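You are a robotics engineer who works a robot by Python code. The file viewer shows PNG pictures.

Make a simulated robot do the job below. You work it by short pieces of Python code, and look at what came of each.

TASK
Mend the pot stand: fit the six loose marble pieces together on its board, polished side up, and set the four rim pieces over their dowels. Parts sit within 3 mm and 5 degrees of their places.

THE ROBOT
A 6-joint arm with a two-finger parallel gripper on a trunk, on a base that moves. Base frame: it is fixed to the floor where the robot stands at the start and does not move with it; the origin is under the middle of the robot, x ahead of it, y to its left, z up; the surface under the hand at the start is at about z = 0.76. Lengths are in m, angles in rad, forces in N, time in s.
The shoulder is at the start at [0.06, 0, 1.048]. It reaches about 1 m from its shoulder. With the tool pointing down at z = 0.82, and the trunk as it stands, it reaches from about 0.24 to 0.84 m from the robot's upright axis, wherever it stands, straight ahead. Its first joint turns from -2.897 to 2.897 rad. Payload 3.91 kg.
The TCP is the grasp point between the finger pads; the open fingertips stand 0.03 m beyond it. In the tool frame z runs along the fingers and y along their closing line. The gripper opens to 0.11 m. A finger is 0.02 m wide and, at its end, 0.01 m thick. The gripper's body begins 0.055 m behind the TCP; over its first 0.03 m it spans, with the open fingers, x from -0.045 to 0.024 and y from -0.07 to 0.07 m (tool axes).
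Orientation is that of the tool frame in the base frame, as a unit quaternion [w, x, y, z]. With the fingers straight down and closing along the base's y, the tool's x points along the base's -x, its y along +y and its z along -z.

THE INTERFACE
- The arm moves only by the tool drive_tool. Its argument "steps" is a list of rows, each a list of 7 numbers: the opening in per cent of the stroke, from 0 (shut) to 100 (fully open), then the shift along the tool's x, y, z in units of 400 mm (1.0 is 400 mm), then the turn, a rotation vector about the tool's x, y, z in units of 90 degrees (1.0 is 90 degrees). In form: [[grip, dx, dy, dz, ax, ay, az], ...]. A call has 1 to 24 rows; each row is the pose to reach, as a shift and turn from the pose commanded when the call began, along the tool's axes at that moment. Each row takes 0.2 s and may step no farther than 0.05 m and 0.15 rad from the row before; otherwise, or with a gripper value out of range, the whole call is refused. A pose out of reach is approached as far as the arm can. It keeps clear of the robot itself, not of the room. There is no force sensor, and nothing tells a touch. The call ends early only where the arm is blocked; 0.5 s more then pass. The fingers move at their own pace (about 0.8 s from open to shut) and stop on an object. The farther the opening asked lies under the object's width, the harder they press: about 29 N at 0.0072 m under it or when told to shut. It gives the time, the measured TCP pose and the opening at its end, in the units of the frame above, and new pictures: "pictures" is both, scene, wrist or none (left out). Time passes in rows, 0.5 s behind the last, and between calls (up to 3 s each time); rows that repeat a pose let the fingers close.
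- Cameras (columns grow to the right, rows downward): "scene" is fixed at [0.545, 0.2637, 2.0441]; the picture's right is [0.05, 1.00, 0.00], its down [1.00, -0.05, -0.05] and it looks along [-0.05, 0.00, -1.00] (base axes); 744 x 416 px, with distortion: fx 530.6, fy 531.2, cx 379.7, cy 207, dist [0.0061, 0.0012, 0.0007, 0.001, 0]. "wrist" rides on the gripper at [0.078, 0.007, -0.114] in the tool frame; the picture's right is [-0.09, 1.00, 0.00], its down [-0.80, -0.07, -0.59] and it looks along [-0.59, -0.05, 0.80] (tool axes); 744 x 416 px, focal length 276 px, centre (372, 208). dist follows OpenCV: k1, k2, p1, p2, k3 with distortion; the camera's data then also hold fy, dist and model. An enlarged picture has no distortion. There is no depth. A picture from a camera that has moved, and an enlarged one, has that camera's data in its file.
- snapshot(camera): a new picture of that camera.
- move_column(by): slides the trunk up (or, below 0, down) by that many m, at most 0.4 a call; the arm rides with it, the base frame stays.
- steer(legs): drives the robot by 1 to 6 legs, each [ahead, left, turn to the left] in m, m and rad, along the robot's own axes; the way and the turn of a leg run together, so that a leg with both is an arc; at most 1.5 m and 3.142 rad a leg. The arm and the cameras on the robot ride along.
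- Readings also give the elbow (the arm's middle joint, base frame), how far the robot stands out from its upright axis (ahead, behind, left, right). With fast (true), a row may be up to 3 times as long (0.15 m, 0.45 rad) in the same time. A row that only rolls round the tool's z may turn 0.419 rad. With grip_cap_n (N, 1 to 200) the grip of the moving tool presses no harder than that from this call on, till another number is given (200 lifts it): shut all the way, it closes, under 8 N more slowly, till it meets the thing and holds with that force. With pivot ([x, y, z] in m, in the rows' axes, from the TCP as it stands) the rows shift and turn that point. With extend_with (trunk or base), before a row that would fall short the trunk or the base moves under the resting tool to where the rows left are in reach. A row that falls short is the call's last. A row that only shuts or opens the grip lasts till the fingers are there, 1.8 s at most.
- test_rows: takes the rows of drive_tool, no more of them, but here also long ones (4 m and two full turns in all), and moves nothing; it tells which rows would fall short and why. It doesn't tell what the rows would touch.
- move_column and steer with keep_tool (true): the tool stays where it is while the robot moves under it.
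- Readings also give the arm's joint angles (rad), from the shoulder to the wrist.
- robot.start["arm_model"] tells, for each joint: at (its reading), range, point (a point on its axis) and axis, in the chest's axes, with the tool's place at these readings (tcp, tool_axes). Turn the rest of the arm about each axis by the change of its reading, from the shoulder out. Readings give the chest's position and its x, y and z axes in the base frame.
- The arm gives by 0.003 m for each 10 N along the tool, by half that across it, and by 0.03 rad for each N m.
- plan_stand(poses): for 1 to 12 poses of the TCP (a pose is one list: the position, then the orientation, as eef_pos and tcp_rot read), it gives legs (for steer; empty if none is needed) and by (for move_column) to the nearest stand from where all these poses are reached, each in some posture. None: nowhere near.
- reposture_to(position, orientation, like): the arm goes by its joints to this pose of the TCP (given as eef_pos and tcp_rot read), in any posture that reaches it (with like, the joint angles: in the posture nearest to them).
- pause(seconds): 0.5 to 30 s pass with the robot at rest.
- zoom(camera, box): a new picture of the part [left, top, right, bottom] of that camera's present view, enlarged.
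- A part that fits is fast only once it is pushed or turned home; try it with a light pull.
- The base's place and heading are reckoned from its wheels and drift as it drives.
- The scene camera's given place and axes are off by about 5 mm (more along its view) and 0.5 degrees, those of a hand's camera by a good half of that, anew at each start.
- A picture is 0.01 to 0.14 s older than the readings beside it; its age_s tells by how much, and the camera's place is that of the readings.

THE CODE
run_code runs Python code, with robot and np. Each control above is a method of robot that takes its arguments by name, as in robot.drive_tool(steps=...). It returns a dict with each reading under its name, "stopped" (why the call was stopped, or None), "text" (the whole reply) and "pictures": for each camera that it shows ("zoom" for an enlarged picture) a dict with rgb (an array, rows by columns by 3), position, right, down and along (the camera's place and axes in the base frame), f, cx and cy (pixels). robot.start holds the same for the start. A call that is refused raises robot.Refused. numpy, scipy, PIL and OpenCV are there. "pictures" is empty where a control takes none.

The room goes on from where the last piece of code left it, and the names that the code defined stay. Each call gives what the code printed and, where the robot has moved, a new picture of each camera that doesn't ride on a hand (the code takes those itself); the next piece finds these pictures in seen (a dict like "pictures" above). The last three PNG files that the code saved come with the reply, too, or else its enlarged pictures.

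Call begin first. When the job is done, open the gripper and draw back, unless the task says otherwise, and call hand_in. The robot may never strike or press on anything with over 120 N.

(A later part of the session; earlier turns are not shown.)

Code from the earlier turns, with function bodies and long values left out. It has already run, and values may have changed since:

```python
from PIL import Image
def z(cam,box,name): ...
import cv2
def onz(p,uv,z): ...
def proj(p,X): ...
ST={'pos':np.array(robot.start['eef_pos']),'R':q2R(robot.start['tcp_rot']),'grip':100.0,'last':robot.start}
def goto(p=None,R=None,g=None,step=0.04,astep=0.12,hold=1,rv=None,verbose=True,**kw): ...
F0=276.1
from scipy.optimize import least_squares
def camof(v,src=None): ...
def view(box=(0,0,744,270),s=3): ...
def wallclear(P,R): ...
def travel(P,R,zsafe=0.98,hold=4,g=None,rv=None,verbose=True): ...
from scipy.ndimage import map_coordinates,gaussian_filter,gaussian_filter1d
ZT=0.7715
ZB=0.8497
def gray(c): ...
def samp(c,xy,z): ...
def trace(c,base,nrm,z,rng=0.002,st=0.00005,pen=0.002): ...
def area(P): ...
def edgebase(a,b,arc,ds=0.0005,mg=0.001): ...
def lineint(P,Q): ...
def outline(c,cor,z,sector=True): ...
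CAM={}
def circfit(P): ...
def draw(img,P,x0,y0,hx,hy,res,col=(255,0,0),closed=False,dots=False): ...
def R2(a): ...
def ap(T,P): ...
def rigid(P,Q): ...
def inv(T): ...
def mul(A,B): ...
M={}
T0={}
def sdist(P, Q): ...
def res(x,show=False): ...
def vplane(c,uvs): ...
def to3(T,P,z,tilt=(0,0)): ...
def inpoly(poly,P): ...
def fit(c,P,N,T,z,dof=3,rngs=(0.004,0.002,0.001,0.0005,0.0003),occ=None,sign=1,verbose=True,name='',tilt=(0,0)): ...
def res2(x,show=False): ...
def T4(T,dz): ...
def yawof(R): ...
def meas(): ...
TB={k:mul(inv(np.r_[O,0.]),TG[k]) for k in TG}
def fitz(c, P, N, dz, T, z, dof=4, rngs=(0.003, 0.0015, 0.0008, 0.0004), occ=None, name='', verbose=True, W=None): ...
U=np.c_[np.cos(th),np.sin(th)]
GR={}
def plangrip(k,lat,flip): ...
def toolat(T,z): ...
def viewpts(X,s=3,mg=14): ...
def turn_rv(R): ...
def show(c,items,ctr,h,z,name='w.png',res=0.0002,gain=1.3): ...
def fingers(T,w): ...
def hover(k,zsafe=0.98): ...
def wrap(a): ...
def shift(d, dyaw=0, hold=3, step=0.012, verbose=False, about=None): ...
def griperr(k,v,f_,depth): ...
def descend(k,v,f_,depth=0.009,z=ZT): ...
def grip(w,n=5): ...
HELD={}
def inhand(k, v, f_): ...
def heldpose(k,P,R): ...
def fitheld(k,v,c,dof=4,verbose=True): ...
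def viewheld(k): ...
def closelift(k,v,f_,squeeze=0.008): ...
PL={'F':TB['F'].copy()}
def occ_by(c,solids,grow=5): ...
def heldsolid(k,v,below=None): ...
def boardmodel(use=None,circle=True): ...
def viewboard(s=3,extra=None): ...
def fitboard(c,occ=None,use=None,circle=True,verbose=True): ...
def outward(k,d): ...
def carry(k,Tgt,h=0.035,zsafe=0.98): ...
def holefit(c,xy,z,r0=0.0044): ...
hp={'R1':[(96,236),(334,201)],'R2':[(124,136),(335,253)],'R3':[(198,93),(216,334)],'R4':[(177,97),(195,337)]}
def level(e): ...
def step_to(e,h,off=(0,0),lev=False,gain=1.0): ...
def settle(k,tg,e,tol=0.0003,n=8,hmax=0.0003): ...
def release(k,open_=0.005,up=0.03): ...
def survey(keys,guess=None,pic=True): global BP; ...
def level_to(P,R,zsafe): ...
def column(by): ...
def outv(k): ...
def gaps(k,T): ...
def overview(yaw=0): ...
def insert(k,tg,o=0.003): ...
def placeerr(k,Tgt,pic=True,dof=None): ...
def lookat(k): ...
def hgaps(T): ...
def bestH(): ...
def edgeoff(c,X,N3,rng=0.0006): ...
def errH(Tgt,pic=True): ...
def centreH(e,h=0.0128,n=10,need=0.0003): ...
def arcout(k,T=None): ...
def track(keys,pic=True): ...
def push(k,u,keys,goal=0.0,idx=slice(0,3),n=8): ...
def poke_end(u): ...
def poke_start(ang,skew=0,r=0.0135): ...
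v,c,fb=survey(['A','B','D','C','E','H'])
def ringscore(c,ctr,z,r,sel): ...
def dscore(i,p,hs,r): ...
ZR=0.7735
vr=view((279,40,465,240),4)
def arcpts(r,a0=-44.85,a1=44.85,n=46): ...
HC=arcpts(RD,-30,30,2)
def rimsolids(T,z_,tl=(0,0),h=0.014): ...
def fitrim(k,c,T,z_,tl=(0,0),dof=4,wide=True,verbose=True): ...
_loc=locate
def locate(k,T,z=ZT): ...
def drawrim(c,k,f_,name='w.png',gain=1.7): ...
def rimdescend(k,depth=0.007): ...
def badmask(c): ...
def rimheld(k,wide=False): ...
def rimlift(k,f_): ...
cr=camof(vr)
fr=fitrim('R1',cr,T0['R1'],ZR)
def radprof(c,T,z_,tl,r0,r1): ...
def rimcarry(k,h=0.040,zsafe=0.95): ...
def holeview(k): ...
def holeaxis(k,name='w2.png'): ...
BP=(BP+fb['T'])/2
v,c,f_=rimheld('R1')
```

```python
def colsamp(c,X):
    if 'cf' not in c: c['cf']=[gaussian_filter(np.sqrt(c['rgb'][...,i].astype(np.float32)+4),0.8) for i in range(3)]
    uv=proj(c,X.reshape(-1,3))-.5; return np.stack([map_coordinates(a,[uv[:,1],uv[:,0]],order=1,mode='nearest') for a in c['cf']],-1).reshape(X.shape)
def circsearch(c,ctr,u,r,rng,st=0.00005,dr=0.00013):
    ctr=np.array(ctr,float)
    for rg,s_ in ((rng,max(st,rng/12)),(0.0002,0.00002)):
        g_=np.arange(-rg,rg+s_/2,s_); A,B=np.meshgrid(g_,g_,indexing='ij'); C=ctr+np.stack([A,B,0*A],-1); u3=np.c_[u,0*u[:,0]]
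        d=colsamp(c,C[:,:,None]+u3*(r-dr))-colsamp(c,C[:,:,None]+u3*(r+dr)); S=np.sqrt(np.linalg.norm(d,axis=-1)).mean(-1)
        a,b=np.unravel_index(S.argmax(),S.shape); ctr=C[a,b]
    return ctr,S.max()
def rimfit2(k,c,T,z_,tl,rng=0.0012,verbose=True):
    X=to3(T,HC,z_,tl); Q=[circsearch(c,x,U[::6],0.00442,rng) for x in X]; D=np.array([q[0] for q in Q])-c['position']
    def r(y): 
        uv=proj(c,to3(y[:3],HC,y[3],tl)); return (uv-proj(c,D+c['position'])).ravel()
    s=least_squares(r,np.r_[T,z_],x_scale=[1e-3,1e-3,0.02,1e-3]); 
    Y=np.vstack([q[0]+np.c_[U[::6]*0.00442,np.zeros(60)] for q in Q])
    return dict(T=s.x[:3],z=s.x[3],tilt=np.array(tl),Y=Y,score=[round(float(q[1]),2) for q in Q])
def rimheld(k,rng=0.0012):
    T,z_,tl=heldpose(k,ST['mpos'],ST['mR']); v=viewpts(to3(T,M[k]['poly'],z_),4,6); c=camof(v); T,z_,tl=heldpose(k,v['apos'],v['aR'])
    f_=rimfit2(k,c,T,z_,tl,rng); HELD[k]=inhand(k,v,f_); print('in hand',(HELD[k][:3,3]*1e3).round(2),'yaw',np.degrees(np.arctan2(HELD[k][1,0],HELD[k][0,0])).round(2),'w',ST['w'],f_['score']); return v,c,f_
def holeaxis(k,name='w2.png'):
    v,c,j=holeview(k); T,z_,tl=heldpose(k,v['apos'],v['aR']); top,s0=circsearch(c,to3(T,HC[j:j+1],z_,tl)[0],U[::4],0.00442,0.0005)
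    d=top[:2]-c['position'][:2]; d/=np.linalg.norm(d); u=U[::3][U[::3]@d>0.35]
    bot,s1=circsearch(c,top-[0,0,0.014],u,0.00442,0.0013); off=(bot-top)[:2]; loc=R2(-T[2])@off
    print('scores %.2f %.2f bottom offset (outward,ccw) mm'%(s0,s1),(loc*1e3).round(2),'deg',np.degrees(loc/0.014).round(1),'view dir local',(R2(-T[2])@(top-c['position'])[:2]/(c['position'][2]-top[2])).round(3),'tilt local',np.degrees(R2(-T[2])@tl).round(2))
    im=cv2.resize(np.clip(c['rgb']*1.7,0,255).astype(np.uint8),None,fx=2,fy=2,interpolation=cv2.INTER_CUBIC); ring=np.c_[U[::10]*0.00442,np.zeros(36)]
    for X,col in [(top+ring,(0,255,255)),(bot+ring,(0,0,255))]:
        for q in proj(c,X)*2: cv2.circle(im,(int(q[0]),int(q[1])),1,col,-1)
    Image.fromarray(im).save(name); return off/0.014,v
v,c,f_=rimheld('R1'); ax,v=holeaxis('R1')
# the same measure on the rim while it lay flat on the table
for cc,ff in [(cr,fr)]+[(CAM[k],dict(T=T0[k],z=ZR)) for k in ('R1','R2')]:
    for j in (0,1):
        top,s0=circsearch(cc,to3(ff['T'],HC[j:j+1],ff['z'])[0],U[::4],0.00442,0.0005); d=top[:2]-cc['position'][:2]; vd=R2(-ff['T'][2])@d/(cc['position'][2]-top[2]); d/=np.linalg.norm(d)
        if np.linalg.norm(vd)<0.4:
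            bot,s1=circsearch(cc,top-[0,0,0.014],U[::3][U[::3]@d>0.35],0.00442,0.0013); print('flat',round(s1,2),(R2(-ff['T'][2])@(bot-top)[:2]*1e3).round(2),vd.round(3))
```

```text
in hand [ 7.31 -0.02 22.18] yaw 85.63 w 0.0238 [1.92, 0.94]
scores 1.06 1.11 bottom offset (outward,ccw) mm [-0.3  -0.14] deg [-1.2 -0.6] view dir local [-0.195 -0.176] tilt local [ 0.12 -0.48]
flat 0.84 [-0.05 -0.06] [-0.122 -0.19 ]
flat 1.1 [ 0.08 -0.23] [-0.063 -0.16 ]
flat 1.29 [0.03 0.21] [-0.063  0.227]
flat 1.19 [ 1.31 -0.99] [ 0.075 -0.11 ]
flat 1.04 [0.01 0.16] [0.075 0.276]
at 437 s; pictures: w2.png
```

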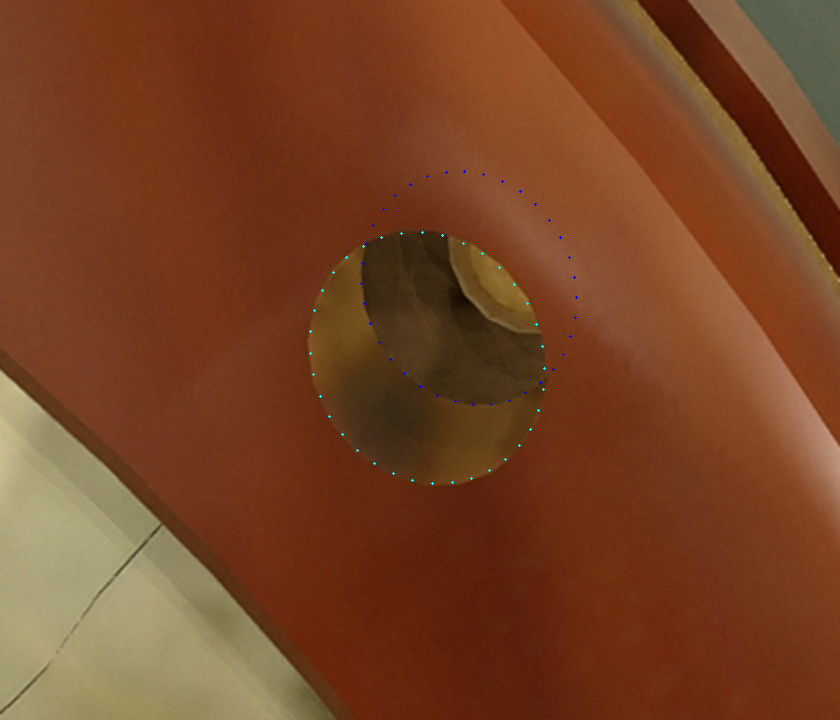

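```python
PR={}   # rims on the board
def setroll(k,ax,v,vd_corr=True):
    T,z_,tl=heldpose(k,v['apos'],v['aR']); c=camof(v); X=to3(T,HC,z_,tl); j=proj(c,X)[:,1].argmin(); vd=(X[j]-c['position'])[:2]/(c['position'][2]-X[j,2])
    loc=R2(-T[2])@(ax-0.0008/0.014*vd); tloc=R2(-T[2])@tl; tloc[0]=loc[0]; print('roll deg',np.degrees(loc[0]).round(2))
    if abs(loc[0])<np.radians(4): HELD[k]=inhand(k,v,dict(T=T,z=z_,tilt=R2(T[2])@tloc))
def boardfit2(c,solids):
    S=list(solids)
    for r_,T in PR.items(): S+=rimsolids(mul(BP,T),ZB+0.002)
    occ=occ_by(c,S,4) if S else None
    P,N,dz=boardmodel([k for k in PL]); fb=fitz(c,P,N,dz,BP,ZB,occ=occ,name='board',verbose=False)
    assert fb['n']>0.45*fb['nv'] and fb['n']>120,('board not found',fb['n'],fb['nv']); return fb
def rimerr(k,Tgt=None,pic=True):
    Tgt=TB[k] if Tgt is None else Tgt
    T,z_,tl=heldpose(k,ST['mpos'],ST['mR']); v,c=viewboard(extra=to3(T,M[k]['poly'],z_)); T,z_,tl=heldpose(k,v['apos'],v['aR'])
    fh=rimfit2(k,c,T,z_,tl,0.0006); slip=np.abs(to3(fh['T'],HC,fh['z'],tl)-to3(T,HC,z_,tl)).max()
    fb=boardfit2(c,rimsolids(T,z_,tl))
    cur=mul(inv(fb['T']),T); cur[:2]+=R2(-fb['T'][2])@tl*0.014   # pose of the underside
    Tu=mul(fb['T'],cur); A=mul(mul(fb['T'],Tgt),inv(Tu)); d=ap(A,v['apos'][:2])-v['apos'][:2]
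    hh=to3(T,HC,z_,tl)[:,2]-0.002-fb['z']; he=(ap(cur,HC)-ap(Tgt,HC))@R2(Tgt[2])
    print('board',(fb['T'][:2]*1e3).round(1),fb['n'],'/',fb['nv'],'| holes off (out,ccw)',(he*1e3).round(2).tolist(),'h',(hh*1e3).round(2),'tilt',np.degrees(R2(-T[2])@tl).round(2),'slip %.2f'%(slip*1e3))
    if pic:
        im=np.clip(c['rgb']*1.4,0,255).astype(np.uint8)
        for X,col in [(fb['Y'],(255,0,0)),(fh['Y'],(0,255,255))]:
            for q in proj(c,X)[::3]: cv2.circle(im,(int(q[0]),int(q[1])),1,col,-1)
        Image.fromarray(im).save('w.png')
    return dict(d=d,dy=wrap(A[2]),h=hh.mean(),he=he,cur=cur,v=v,c=c,fb=fb,fh=dict(T=T,z=z_,tilt=tl),slip=slip)
def rimcentre(k,e,h=0.0152,tol=0.0005,n=8):
    for i in range(n):
        if np.linalg.norm(e['he'],axis=1).max()<tol and e['h']<h+0.001: return e,True
        step_to(e,h,gain=0.7); e=rimerr(k)
    return e,False
setroll('R1',ax,v); rimheld('R1')
e=rimerr('R1'); step_to(e,0.018,lev=True); e=rimerr('R1')
e,ok=rimcentre('R1',e); print(ok)
```

```text
roll deg -0.59
in hand [ 7.32 -0.02 22.33] yaw 85.61 w 0.0238 [1.93, 0.96]
board [682.8 -78.1] 985 / 1285 | holes off (out,ccw) [[2.17, 3.44], [2.21, 3.44]] h [41.77 40.97] tilt [-0.59 -0.48] slip 0.04
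board [683.8 -77.5] 926 / 1200 | holes off (out,ccw) [[-1.4, -0.78], [-1.2, -0.78]] h [18.12 18.42] tilt [0.08 0.18] slip 0.04
board [682.8 -78.7] 919 / 1184 | holes off (out,ccw) [[-0.87, -0.21], [-0.65, -0.21]] h [15.12 15.45] tilt [0.11 0.19] slip 0.02
board [683.3 -77.9] 895 / 1170 | holes off (out,ccw) [[-0.34, 0.41], [-0.12, 0.41]] h [15.   15.33] tilt [0.1 0.2] slip 0.06
board [683.3 -78.1] 894 / 1166 | holes off (out,ccw) [[0.46, -0.36], [0.68, -0.36]] h [14.98 15.29] tilt [0.09 0.18] slip 0.04
board [682.8 -77.9] 921 / 1185 | holes off (out,ccw) [[0.79, -0.65], [0.17, -0.65]] h [16.08 16.26] tilt [0.14 0.11] slip 0.05
board [682.7 -78.1] 918 / 1179 | holes off (out,ccw) [[-0.34, -0.74], [-0.38, -0.74]] h [13.76 14.1 ] tilt [-0.12  0.2 ] slip 0.03
board [683.4 -77.9] 919 / 1175 | holes off (out,ccw) [[1.02, -0.77], [1.01, -0.77]] h [15.77 16.16] tilt [-0.08  0.23] slip 0.03
board [683.2 -77.7] 929 / 1184 | holes off (out,ccw) [[-0.98, 0.16], [-1.04, 0.16]] h [14.98 15.31] tilt [-0.13  0.2 ] slip 0.04
board [682.8 -78.3] 926 / 1183 | holes off (out,ccw) [[-0.18, -0.62], [-0.21, -0.62]] h [15.01 15.41] tilt [-0.09  0.24] slip 0.05
False
at 446 s; pictures: scene, w.png
```

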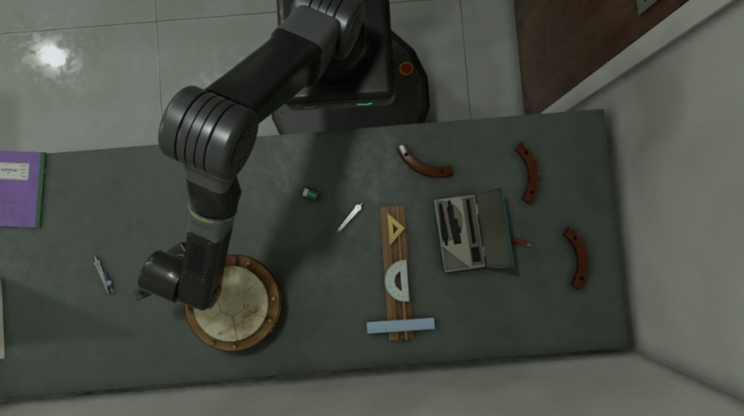

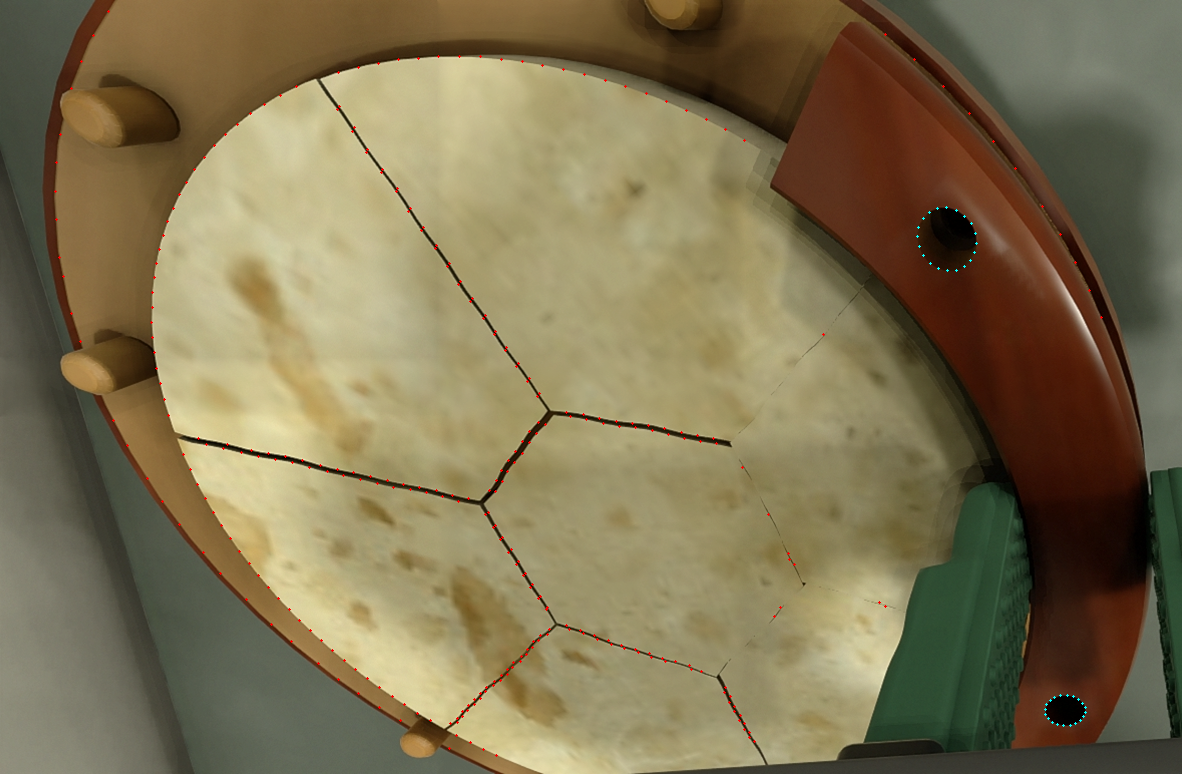

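```python
step_to(e,0.011,gain=0.5); e=rimerr('R1')
if e['h']<0.0122 and e['slip']<0.0005:
    step_to(e,0.007,gain=0.5); e=rimerr('R1')
```

```text
board [682.4 -77.6] 891 / 1155 | holes off (out,ccw) [[-0.43, 0.61], [-0.49, 0.61]] h [11.88 12.19] tilt [-0.1   0.18] slip 0.04
board [682.6 -78.1] 864 / 1123 | holes off (out,ccw) [[-0.03, 0.4], [-0.01, 0.4]] h [6.21 6.31] tilt [-0.06  0.06] slip 0.06
at 448 s; pictures: scene, w.png
```

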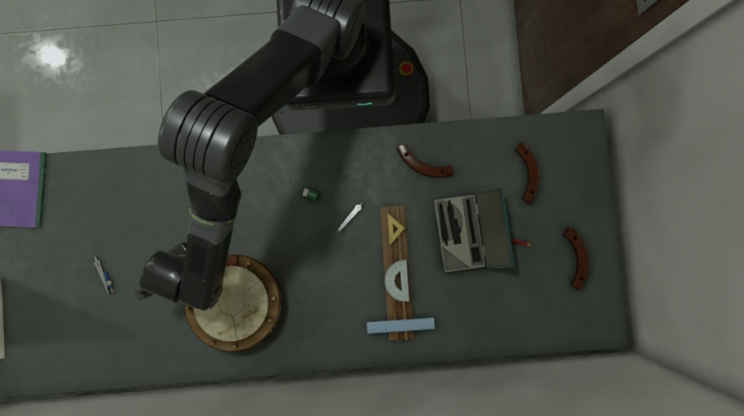

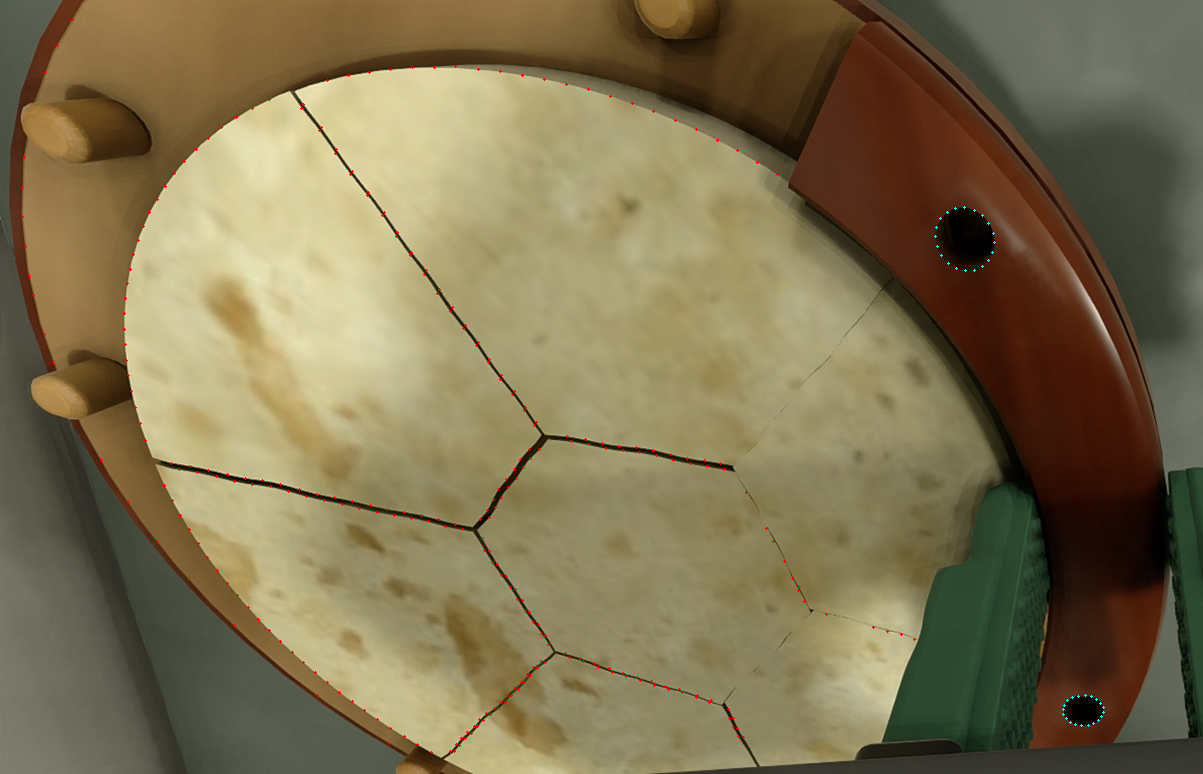

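```python
def rimstate(k,v=None,c=None,fb=None,hs=np.arange(-0.001,0.0081,0.001),pic=True):
    if v is None:
        v,c=viewboard(s=4); fb=boardfit2(c,[] if k in PR else rimsolids(mul(BP,TB[k]),ZB+0.005,h=0.017))
    T=mul(fb['T'],TB[k]); best=None
    for h in hs:
        f_=rimfit2(k,c,T,fb['z']+0.002+h,(0,0),0.0007)
        if best is None or sum(f_['score'])>sum(best['score']): best=f_
    f_=best; cur=mul(inv(fb['T']),f_['T']); he=(ap(cur,HC)-ap(TB[k],HC))@R2(TB[k][2])
    print(k,'holes off',(he*1e3).round(2).tolist(),'height %.2f'%((f_['z']-fb['z']-0.002)*1e3),f_['score'],'board',(fb['T'][:2]*1e3).round(1),np.degrees(fb['T'][2]).round(2))
    if pic:
        im=np.clip(c['rgb']*1.5,0,255).astype(np.uint8)
        for q in proj(c,f_['Y'])[::4]: cv2.circle(im,(int(q[0]),int(q[1])),1,(0,255,255),-1)
        Image.fromarray(im).save('w.png')
    return cur,f_['z']-fb['z']-0.002,fb
grip(ST['w']+0.004,6); shift([0,0,0.015],step=0.005)
cur,h,fb=rimstate('R1')
```

```text
width 0.0276
R1 holes off [[-0.12, -0.01], [0.31, -0.01]] height 0.19 [1.51, 1.64] board [683.  -77.8] -3.68
at 451 s; pictures: scene, w.png
```

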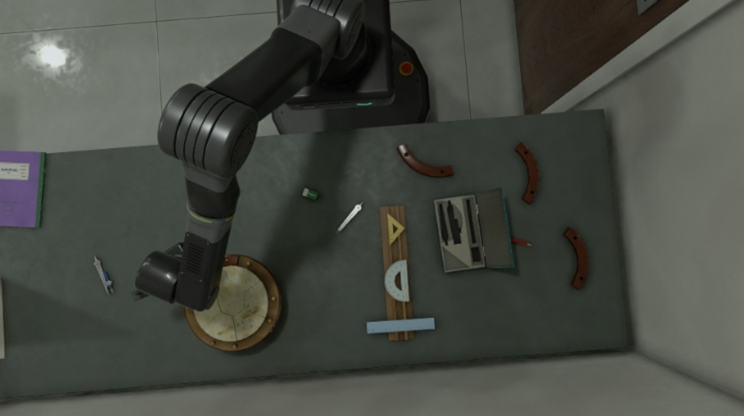

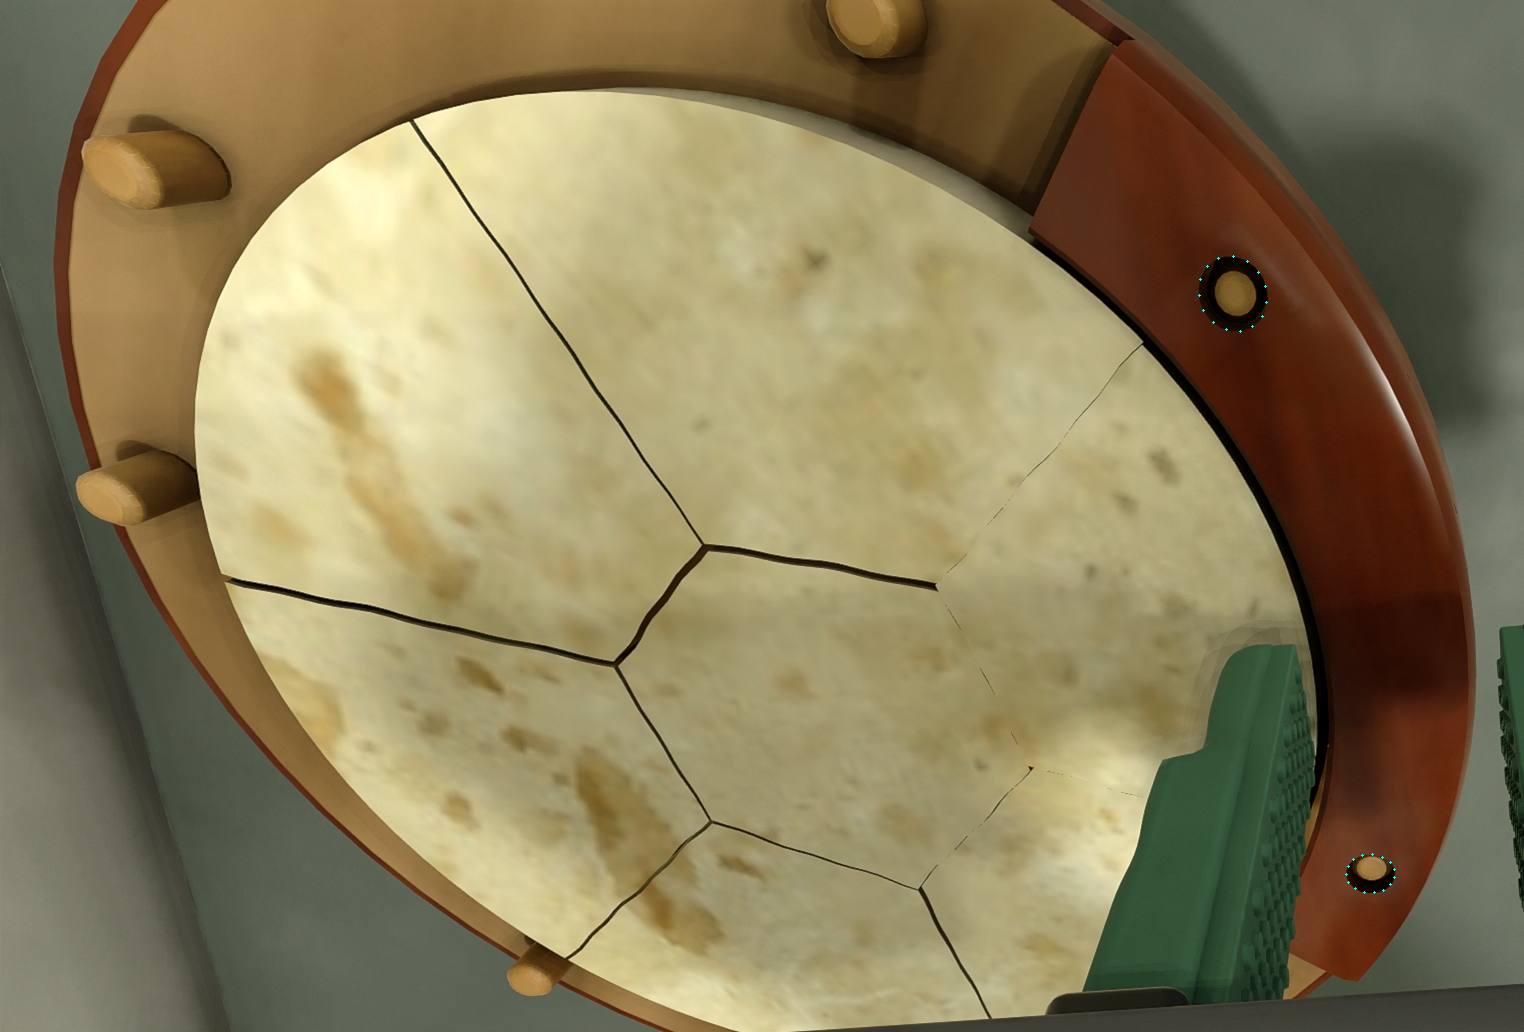

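```python
PR['R1']=cur
def locate(k,T,z=ZT):
    if k[0]!='R': return _loc(k,T,z)
    v=viewpts(np.c_[ap(T,M[k]['poly']),np.full(len(M[k]['poly']),ZR)],4,6); c=camof(v)
    f_=rimfit2(k,c,T,ZR,(0,0),0.003); print(k,(f_['T'][:2]*1e3).round(2),np.degrees(f_['T'][2]).round(2),'z %.2f'%(f_['z']*1e3),f_['score']); assert abs(f_['z']-ZR)<0.003
    return v,c,f_
def rimhover(k,zsafe=0.98):
    P,R=toolat(mul(T0[k],GR[k]['G']),0.825); print('wall',wallclear(P,R),'yaw',yawof(R)); ST['grip']=42.; level_to(P,R,zsafe)
def rimlift(k,f_):
    v,c,f_=locate(k,f_['T']); HELD[k]=inhand(k,v,f_); print('before',(HELD[k][:3,3]*1e3).round(2))
    grip(0.028,5); grip(0.016,6); rimheld(k,0.002)
    shift([0,0,0.025],step=0.008); v,c,f_=rimheld(k); drawrim(c,k,f_); assert 0.021<ST['w']<0.026; return v,c,f_
rimhover('R2',0.95); v,c,f_=rimdescend('R2',0.0065)
```

```text
wall 0.333 yaw 65.45432216219088
at [0.3974 0.3792 0.8282] err mm [ 0.  -3.6  3.2] deg [-0.35 -0.09  0.15] w 0.0468 q [-0.81  0.77  0.    2.08 -0.01  0.3  -0.31] t 457.8
R2 [394.48 375.57] -28.95 z 774.59 [1.4, 1.66]
to go mm [  0.18   3.75 -30.58] yaw -0.04 lean [ 0.02 -0.23]
R2 [394.49 375.79] -28.99 z 773.43 [1.51, 1.79]
to go mm [-0.28 -1.65 -1.97] yaw -0.07 lean [ 0.05 -0.27]
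R2 [394.14 376.06] -28.98 z 773.42 [1.48, 1.85]
to go mm [-0.75 -1.47 -0.48] yaw -0.05 lean [ 0.02 -0.25]
R2 [394.32 375.36] -28.99 z 774.12 [1.42, 1.81]
to go mm [-0.1  -0.33  0.04] yaw -0.06 lean [ 0.01 -0.26]
at 461 s; pictures: scene, w.png
```

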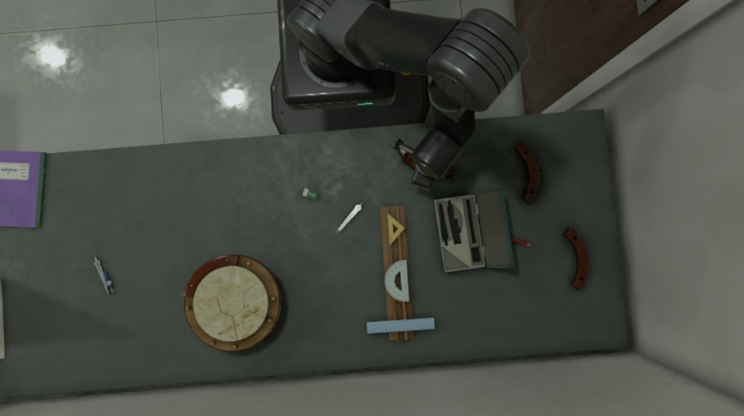

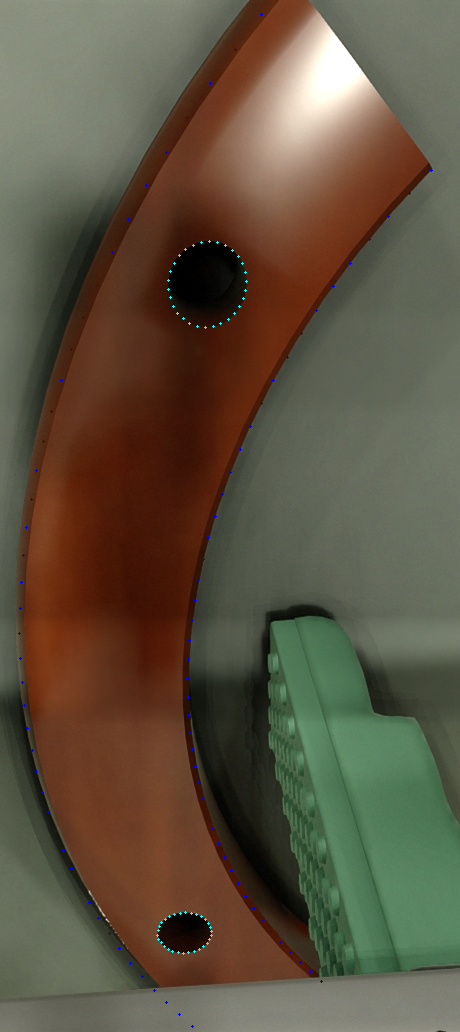

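```python
v,c,f_=rimlift('R2',f_)
ax,v=holeaxis('R2')
rimcarry('R2',zsafe=0.95); rimheld('R2'); ax,v=holeaxis('R2')
e=rimerr('R2')
```

```text
R2 [394.31 375.34] -28.99 z 774.15 [1.44, 1.79]
before [ 7.88 -0.49 23.46]
width 0.0279
width 0.0236
in hand [ 7.42 -0.4  23.83] yaw -85.47 w 0.0236 [1.45, 1.68]
in hand [ 7.4  -0.4  23.85] yaw -85.46 w 0.0236 [1.13, 1.68]
scores 1.27 1.30 bottom offset (outward,ccw) mm [-0.01  0.05] deg [-0.   0.2] view dir local [-0.074  0.177] tilt local [-0.2   0.26]
wall 0.039 yaw 37.508713618982384
at [ 0.7407 -0.1572  0.9176] err mm [ 0.3 -2.4  2. ] deg [0.03 0.25 0.05] w 0.0237 q [ 0.43  1.13  0.    0.73 -0.    1.28 -1.08] t 473.2
in hand [ 7.38 -0.39 23.84] yaw -85.53 w 0.0237 [0.9, 1.48]
scores 0.95 1.40 bottom offset (outward,ccw) mm [-0.1   0.01] deg [-0.4  0. ] view dir local [-0.077  0.173] tilt local [-0.35  0.03]
board [681.2 -78.5] 959 / 1245 | holes off (out,ccw) [[2.04, -0.48], [2.0, -0.48]] h [42.31 42.36] tilt [-0.35  0.03] slip 0.02
at 473 s; pictures: scene, w2.png, w.png
```

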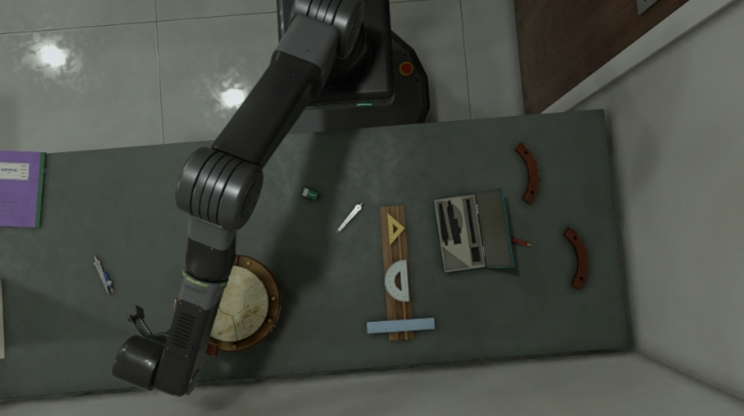

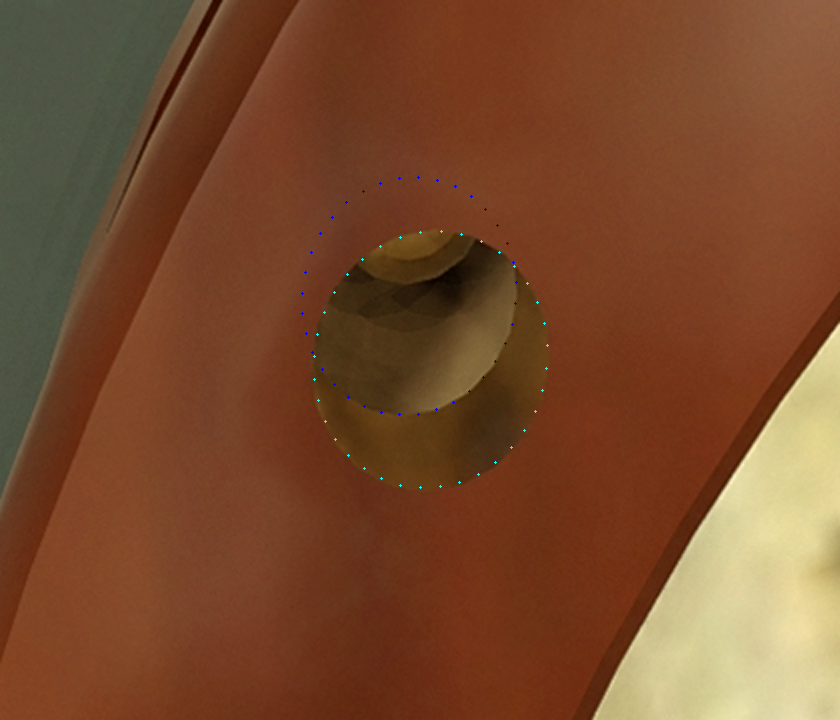

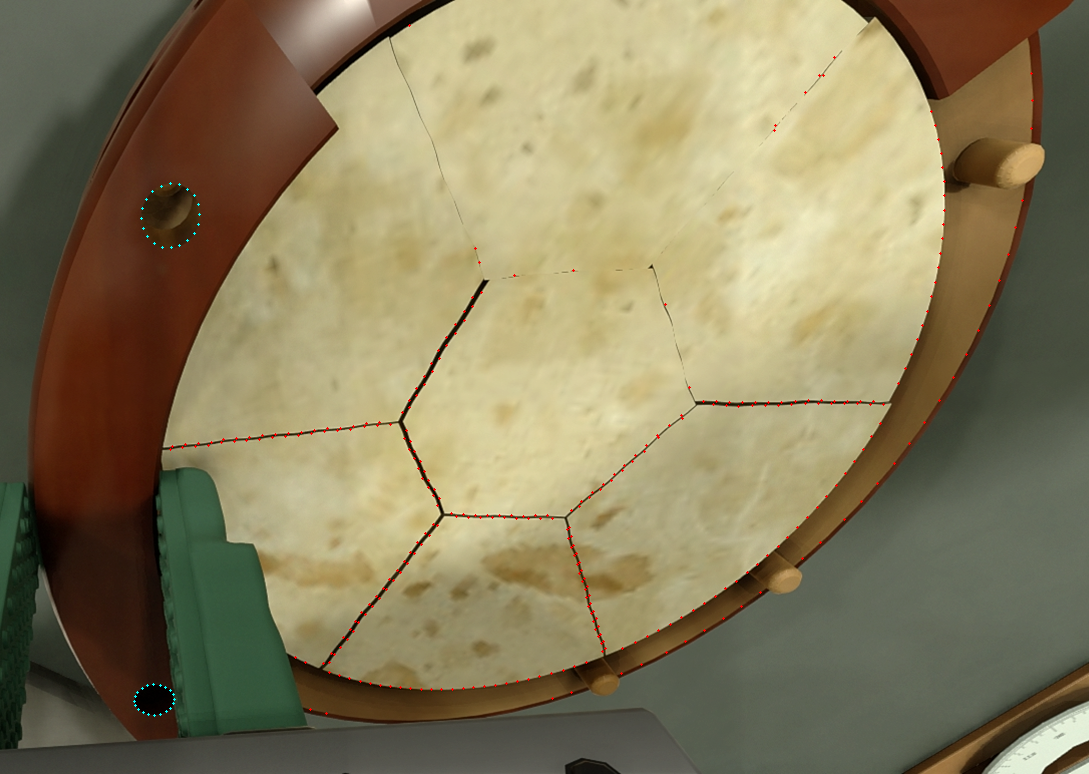

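```python
def riminsert(k,e,lev=True):
    step_to(e,0.019,lev=lev); e=rimerr(k)
    e,ok=rimcentre(k,e,h=0.0158,tol=0.00075,n=10); assert ok
    step_to(e,0.011,gain=0.5); e=rimerr(k)
    assert e['h']<0.0126 and e['slip']<0.0005,'caught'
    hmin=0.0126-0.014+(0.030-HELD[k][2,3]); print('hmin',hmin)
    step_to(e,hmin+0.0006,gain=0.5); e=rimerr(k)
    assert e['h']<hmin+0.0025 and e['slip']<0.0005,'caught'
    return e
def rimrelease(k):
    grip(ST['w']+0.004,6); shift([0,0,0.015],step=0.005); cur,h,fb=rimstate(k); PR[k]=cur; return h
e=riminsert('R2',e); rimrelease('R2')
```

```text
board [681.5 -78.9] 788 / 1097 | holes off (out,ccw) [[-1.46, -0.64], [-1.44, -0.64]] h [17.95 18.1 ] tilt [0.35 0.09] slip 0.04
board [681.7 -78.7] 791 / 1070 | holes off (out,ccw) [[-0.21, -0.2], [-0.19, -0.2]] h [16.2  16.38] tilt [0.36 0.11] slip 0.04
board [681.8 -77.4] 797 / 1050 | holes off (out,ccw) [[-0.69, 0.2], [-0.62, 0.2]] h [10.12 10.55] tilt [0.29 0.26] slip 0.02
hmin 0.00475528292680631
board [682.4 -77.7] 766 / 1004 | holes off (out,ccw) [[-0.55, 0.29], [-0.56, 0.29]] h [4.73 4.98] tilt [0.33 0.14] slip 0.08
width 0.0277
R2 holes off [[-0.17, -0.02], [-0.2, -0.02]] height 0.16 [1.82, 1.46] board [681.9 -77.8] -3.73
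at 481 s; pictures: scene, w.png
```

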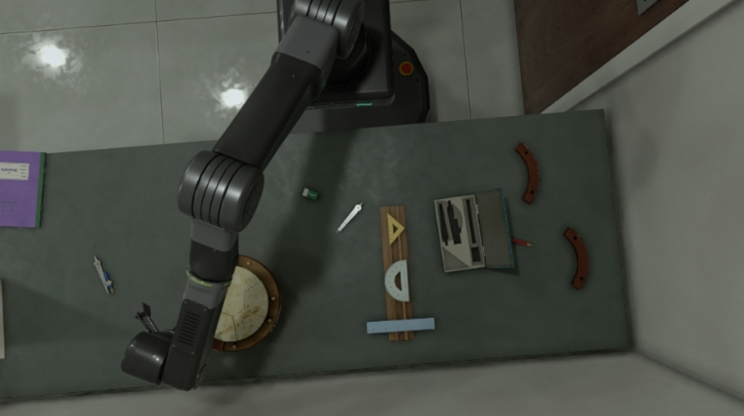

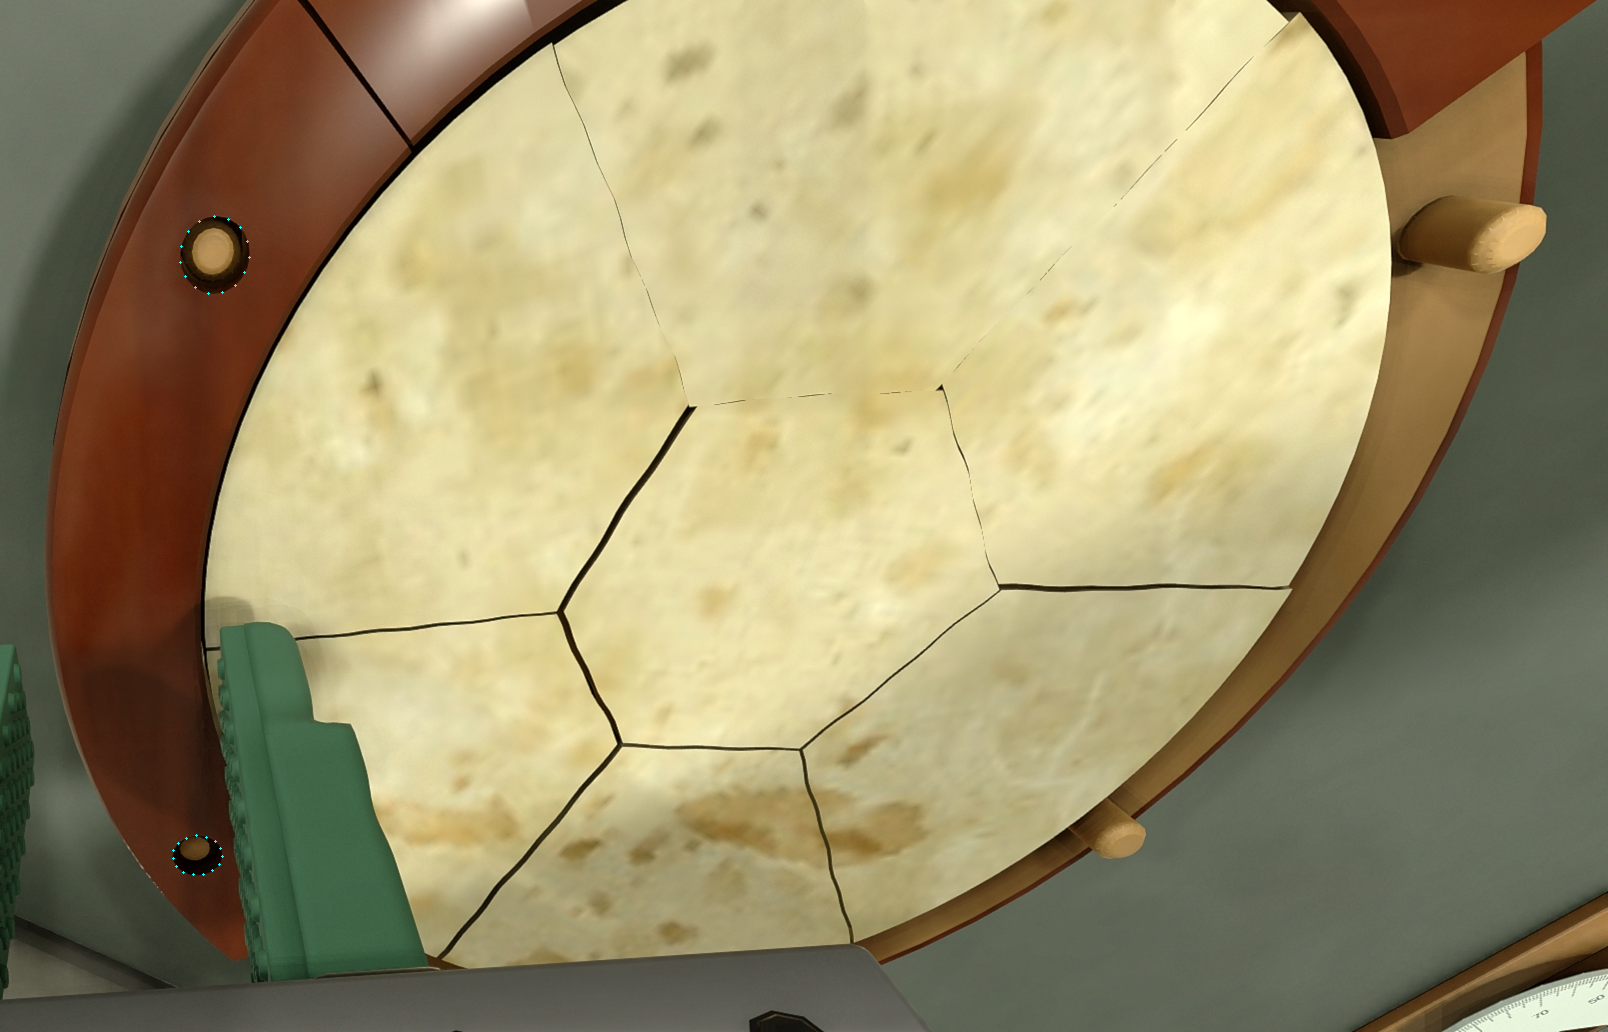

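```python
BP=np.r_[0.6824,-0.0779,np.radians(-3.73)]
k='R4'; P,R=toolat(mul(T0[k],GR[k]['G']),0.825); print(P,yawof(R),wallclear(P,R)); ST['grip']=42.
level_to(np.array([0.62,0.45,0.98]),R,0.98)
goto(np.r_[P[0],P[1]-0.05,0.98],R,hold=1)
goto(P+[0,-0.05,0.03],R,step=0.025,hold=1)
a=z('scene',[540,190,740,330],'z1.png'); pz=a
goto(P+[0,-0.02,0.0],R,step=0.006,hold=3)
a=z('scene',[540,190,740,330],'z2.png')
print(onz(a,[(372,208)],1.05))
```

```text
[0.63902997 0.74743436 0.825     ] -0.1387861543075875 -0.022
at [0.6203 0.4471 0.9812] err mm [ 0.3 -2.9  1.2] deg [-0.11  0.11 -0.09] w 0.0457 q [-0.6   0.74  0.    1.31  0.    1.09  0.61] t 487.1
at [0.6395 0.6943 0.9818] err mm [ 0.5 -3.1  1.8] deg [-0.23  0.11 -0.09] w 0.0457 q [-0.87  1.11  0.    0.59  0.    1.44  0.88] t 489.0
at [0.6395 0.6963 0.8581] err mm [ 0.5 -1.1  3.1] deg [-0.23  0.11 -0.09] w 0.0457 q [-0.87  1.25  0.    0.66  0.    1.23  0.88] t 490.4
(417, 744, 3) {'position': array([0.545 , 0.2637, 2.0441]), 'right': array([0.0505, 0.9987, 0.    ]), 'down': array([ 0.9973, -0.0504, -0.0536]), 'along': array([-0.0535,  0.0027, -0.9986]), 'f': 1583.9, 'cx': -390.6, 'cy': 50.7, 'age_s': 0.039}
at [0.6397 0.7249 0.8269] err mm [ 0.7 -2.5  1.9] deg [-0.23  0.11  0.02] w 0.0457 q [-0.89  1.35  0.    0.54  0.    1.26  0.9 ] t 492.8
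(417, 744, 3) {'position': array([0.545 , 0.2637, 2.0441]), 'right': array([0.0505, 0.9987, 0.    ]), 'down': array([ 0.9973, -0.0504, -0.0536]), 'along': array([-0.0535,  0.0027, -0.9986]), 'f': 1583.9, 'cx': -390.6, 'cy': 50.7, 'age_s': 0.037}
[[0.61417437 0.73755619 1.05      ]]
at 493 s; pictures: scene, z1.png, z2.png
```

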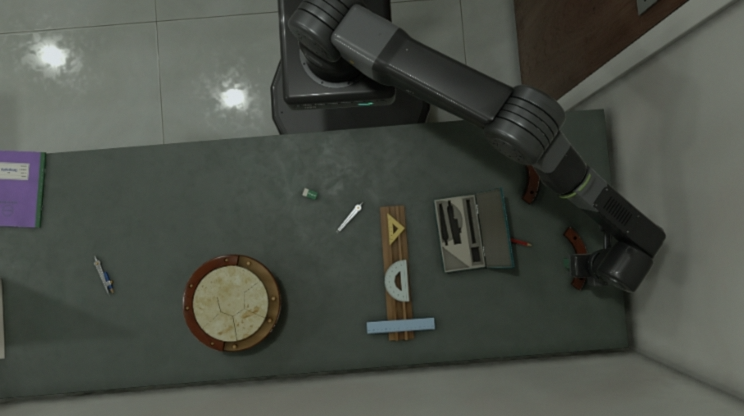

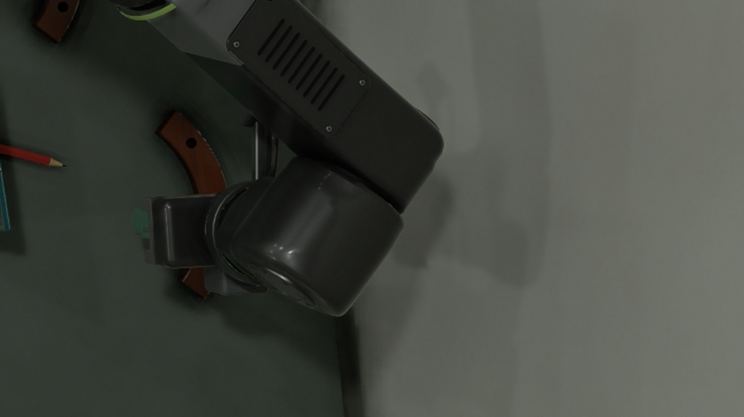

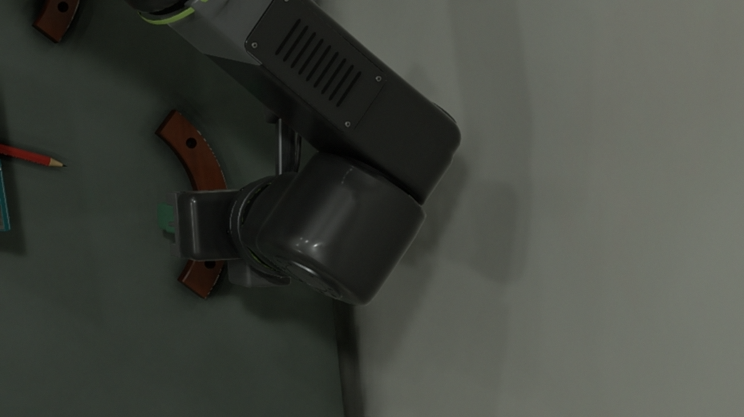

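```python
goto(P,R,step=0.004,hold=3)
v,c,f_=rimdescend('R4',0.0065)
d,dy=griperr('R4',v,f_,0.0065); assert np.abs(d).max()<0.0013
v,c,f_=rimlift('R4',f_); Image.open('w.png').save('s.png')
goto(ST['pos']+[-0.01,-0.05,0.05],step=0.015,hold=0)
rimcarry('R4',zsafe=0.98); rimheld('R4'); ax,v=holeaxis('R4')
e=rimerr('R4')
```

```text
at [0.6392 0.7476 0.8262] err mm [0.2 0.2 1.2] deg [-0.23  0.11 -0.09] w 0.0457 q [-0.91  1.4   0.    0.43  0.    1.32  0.92] t 494.7
R4 [631.56 747.94] 94.4 z 774.04 [1.7, 1.8]
to go mm [ -0.51   0.55 -28.16] yaw 0.18 lean [-0.13 -0.11]
R4 [631.34 748.09] 94.44 z 773.87 [1.73, 1.97]
to go mm [-0.68  0.85 -1.7 ] yaw 0.17 lean [-0.09 -0.14]
R4 [630.68 748.05] 94.42 z 774.18 [1.78, 1.94]
to go mm [-0.43 -0.13 -0.14] yaw -0.32 lean [-0.15 -0.09]
to go mm [-0.43 -0.13 -0.14] yaw -0.32 lean [-0.15 -0.09]
R4 [630.66 748.05] 94.4 z 774.21 [1.77, 1.94]
before [ 7.99  0.45 23.64]
width 0.0275
width 0.0238
in hand [ 7.75  0.06 23.81] yaw 86.0 w 0.0238 [1.73, 1.94]
in hand [ 7.75  0.06 23.81] yaw 86.0 w 0.0236 [1.64, 1.73]
at [0.6284 0.6957 0.8732] err mm [ 0.4 -3.  -0.3] deg [0.11 0.   0.05] w 0.0236 q [-0.88  1.2   0.    0.71  0.    1.22  0.88] t 503.3
wall 0.014 yaw -60.963366511222155
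at [ 0.7694 -0.0338  0.9187] err mm [ 2.  -1.9  3.2] deg [0.16 0.04 0.19] w 0.0236 q [0.25 1.07 0.   0.86 0.   1.21 0.82] t 511.4
in hand [ 7.7   0.06 23.85] yaw 85.96 w 0.0236 [1.7, 1.14]
scores 1.18 2.07 bottom offset (outward,ccw) mm [-0.36 -0.07] deg [-1.5 -0.3] view dir local [-0.188 -0.164] tilt local [ 0.19 -0.07]
board [681.8 -77.7] 708 / 967 | holes off (out,ccw) [[0.74, -3.03], [0.11, -3.03]] h [43.3  43.18] tilt [ 0.19 -0.07] slip 0.03
at 511 s; pictures: scene, s.png, w2.png, w.png
```

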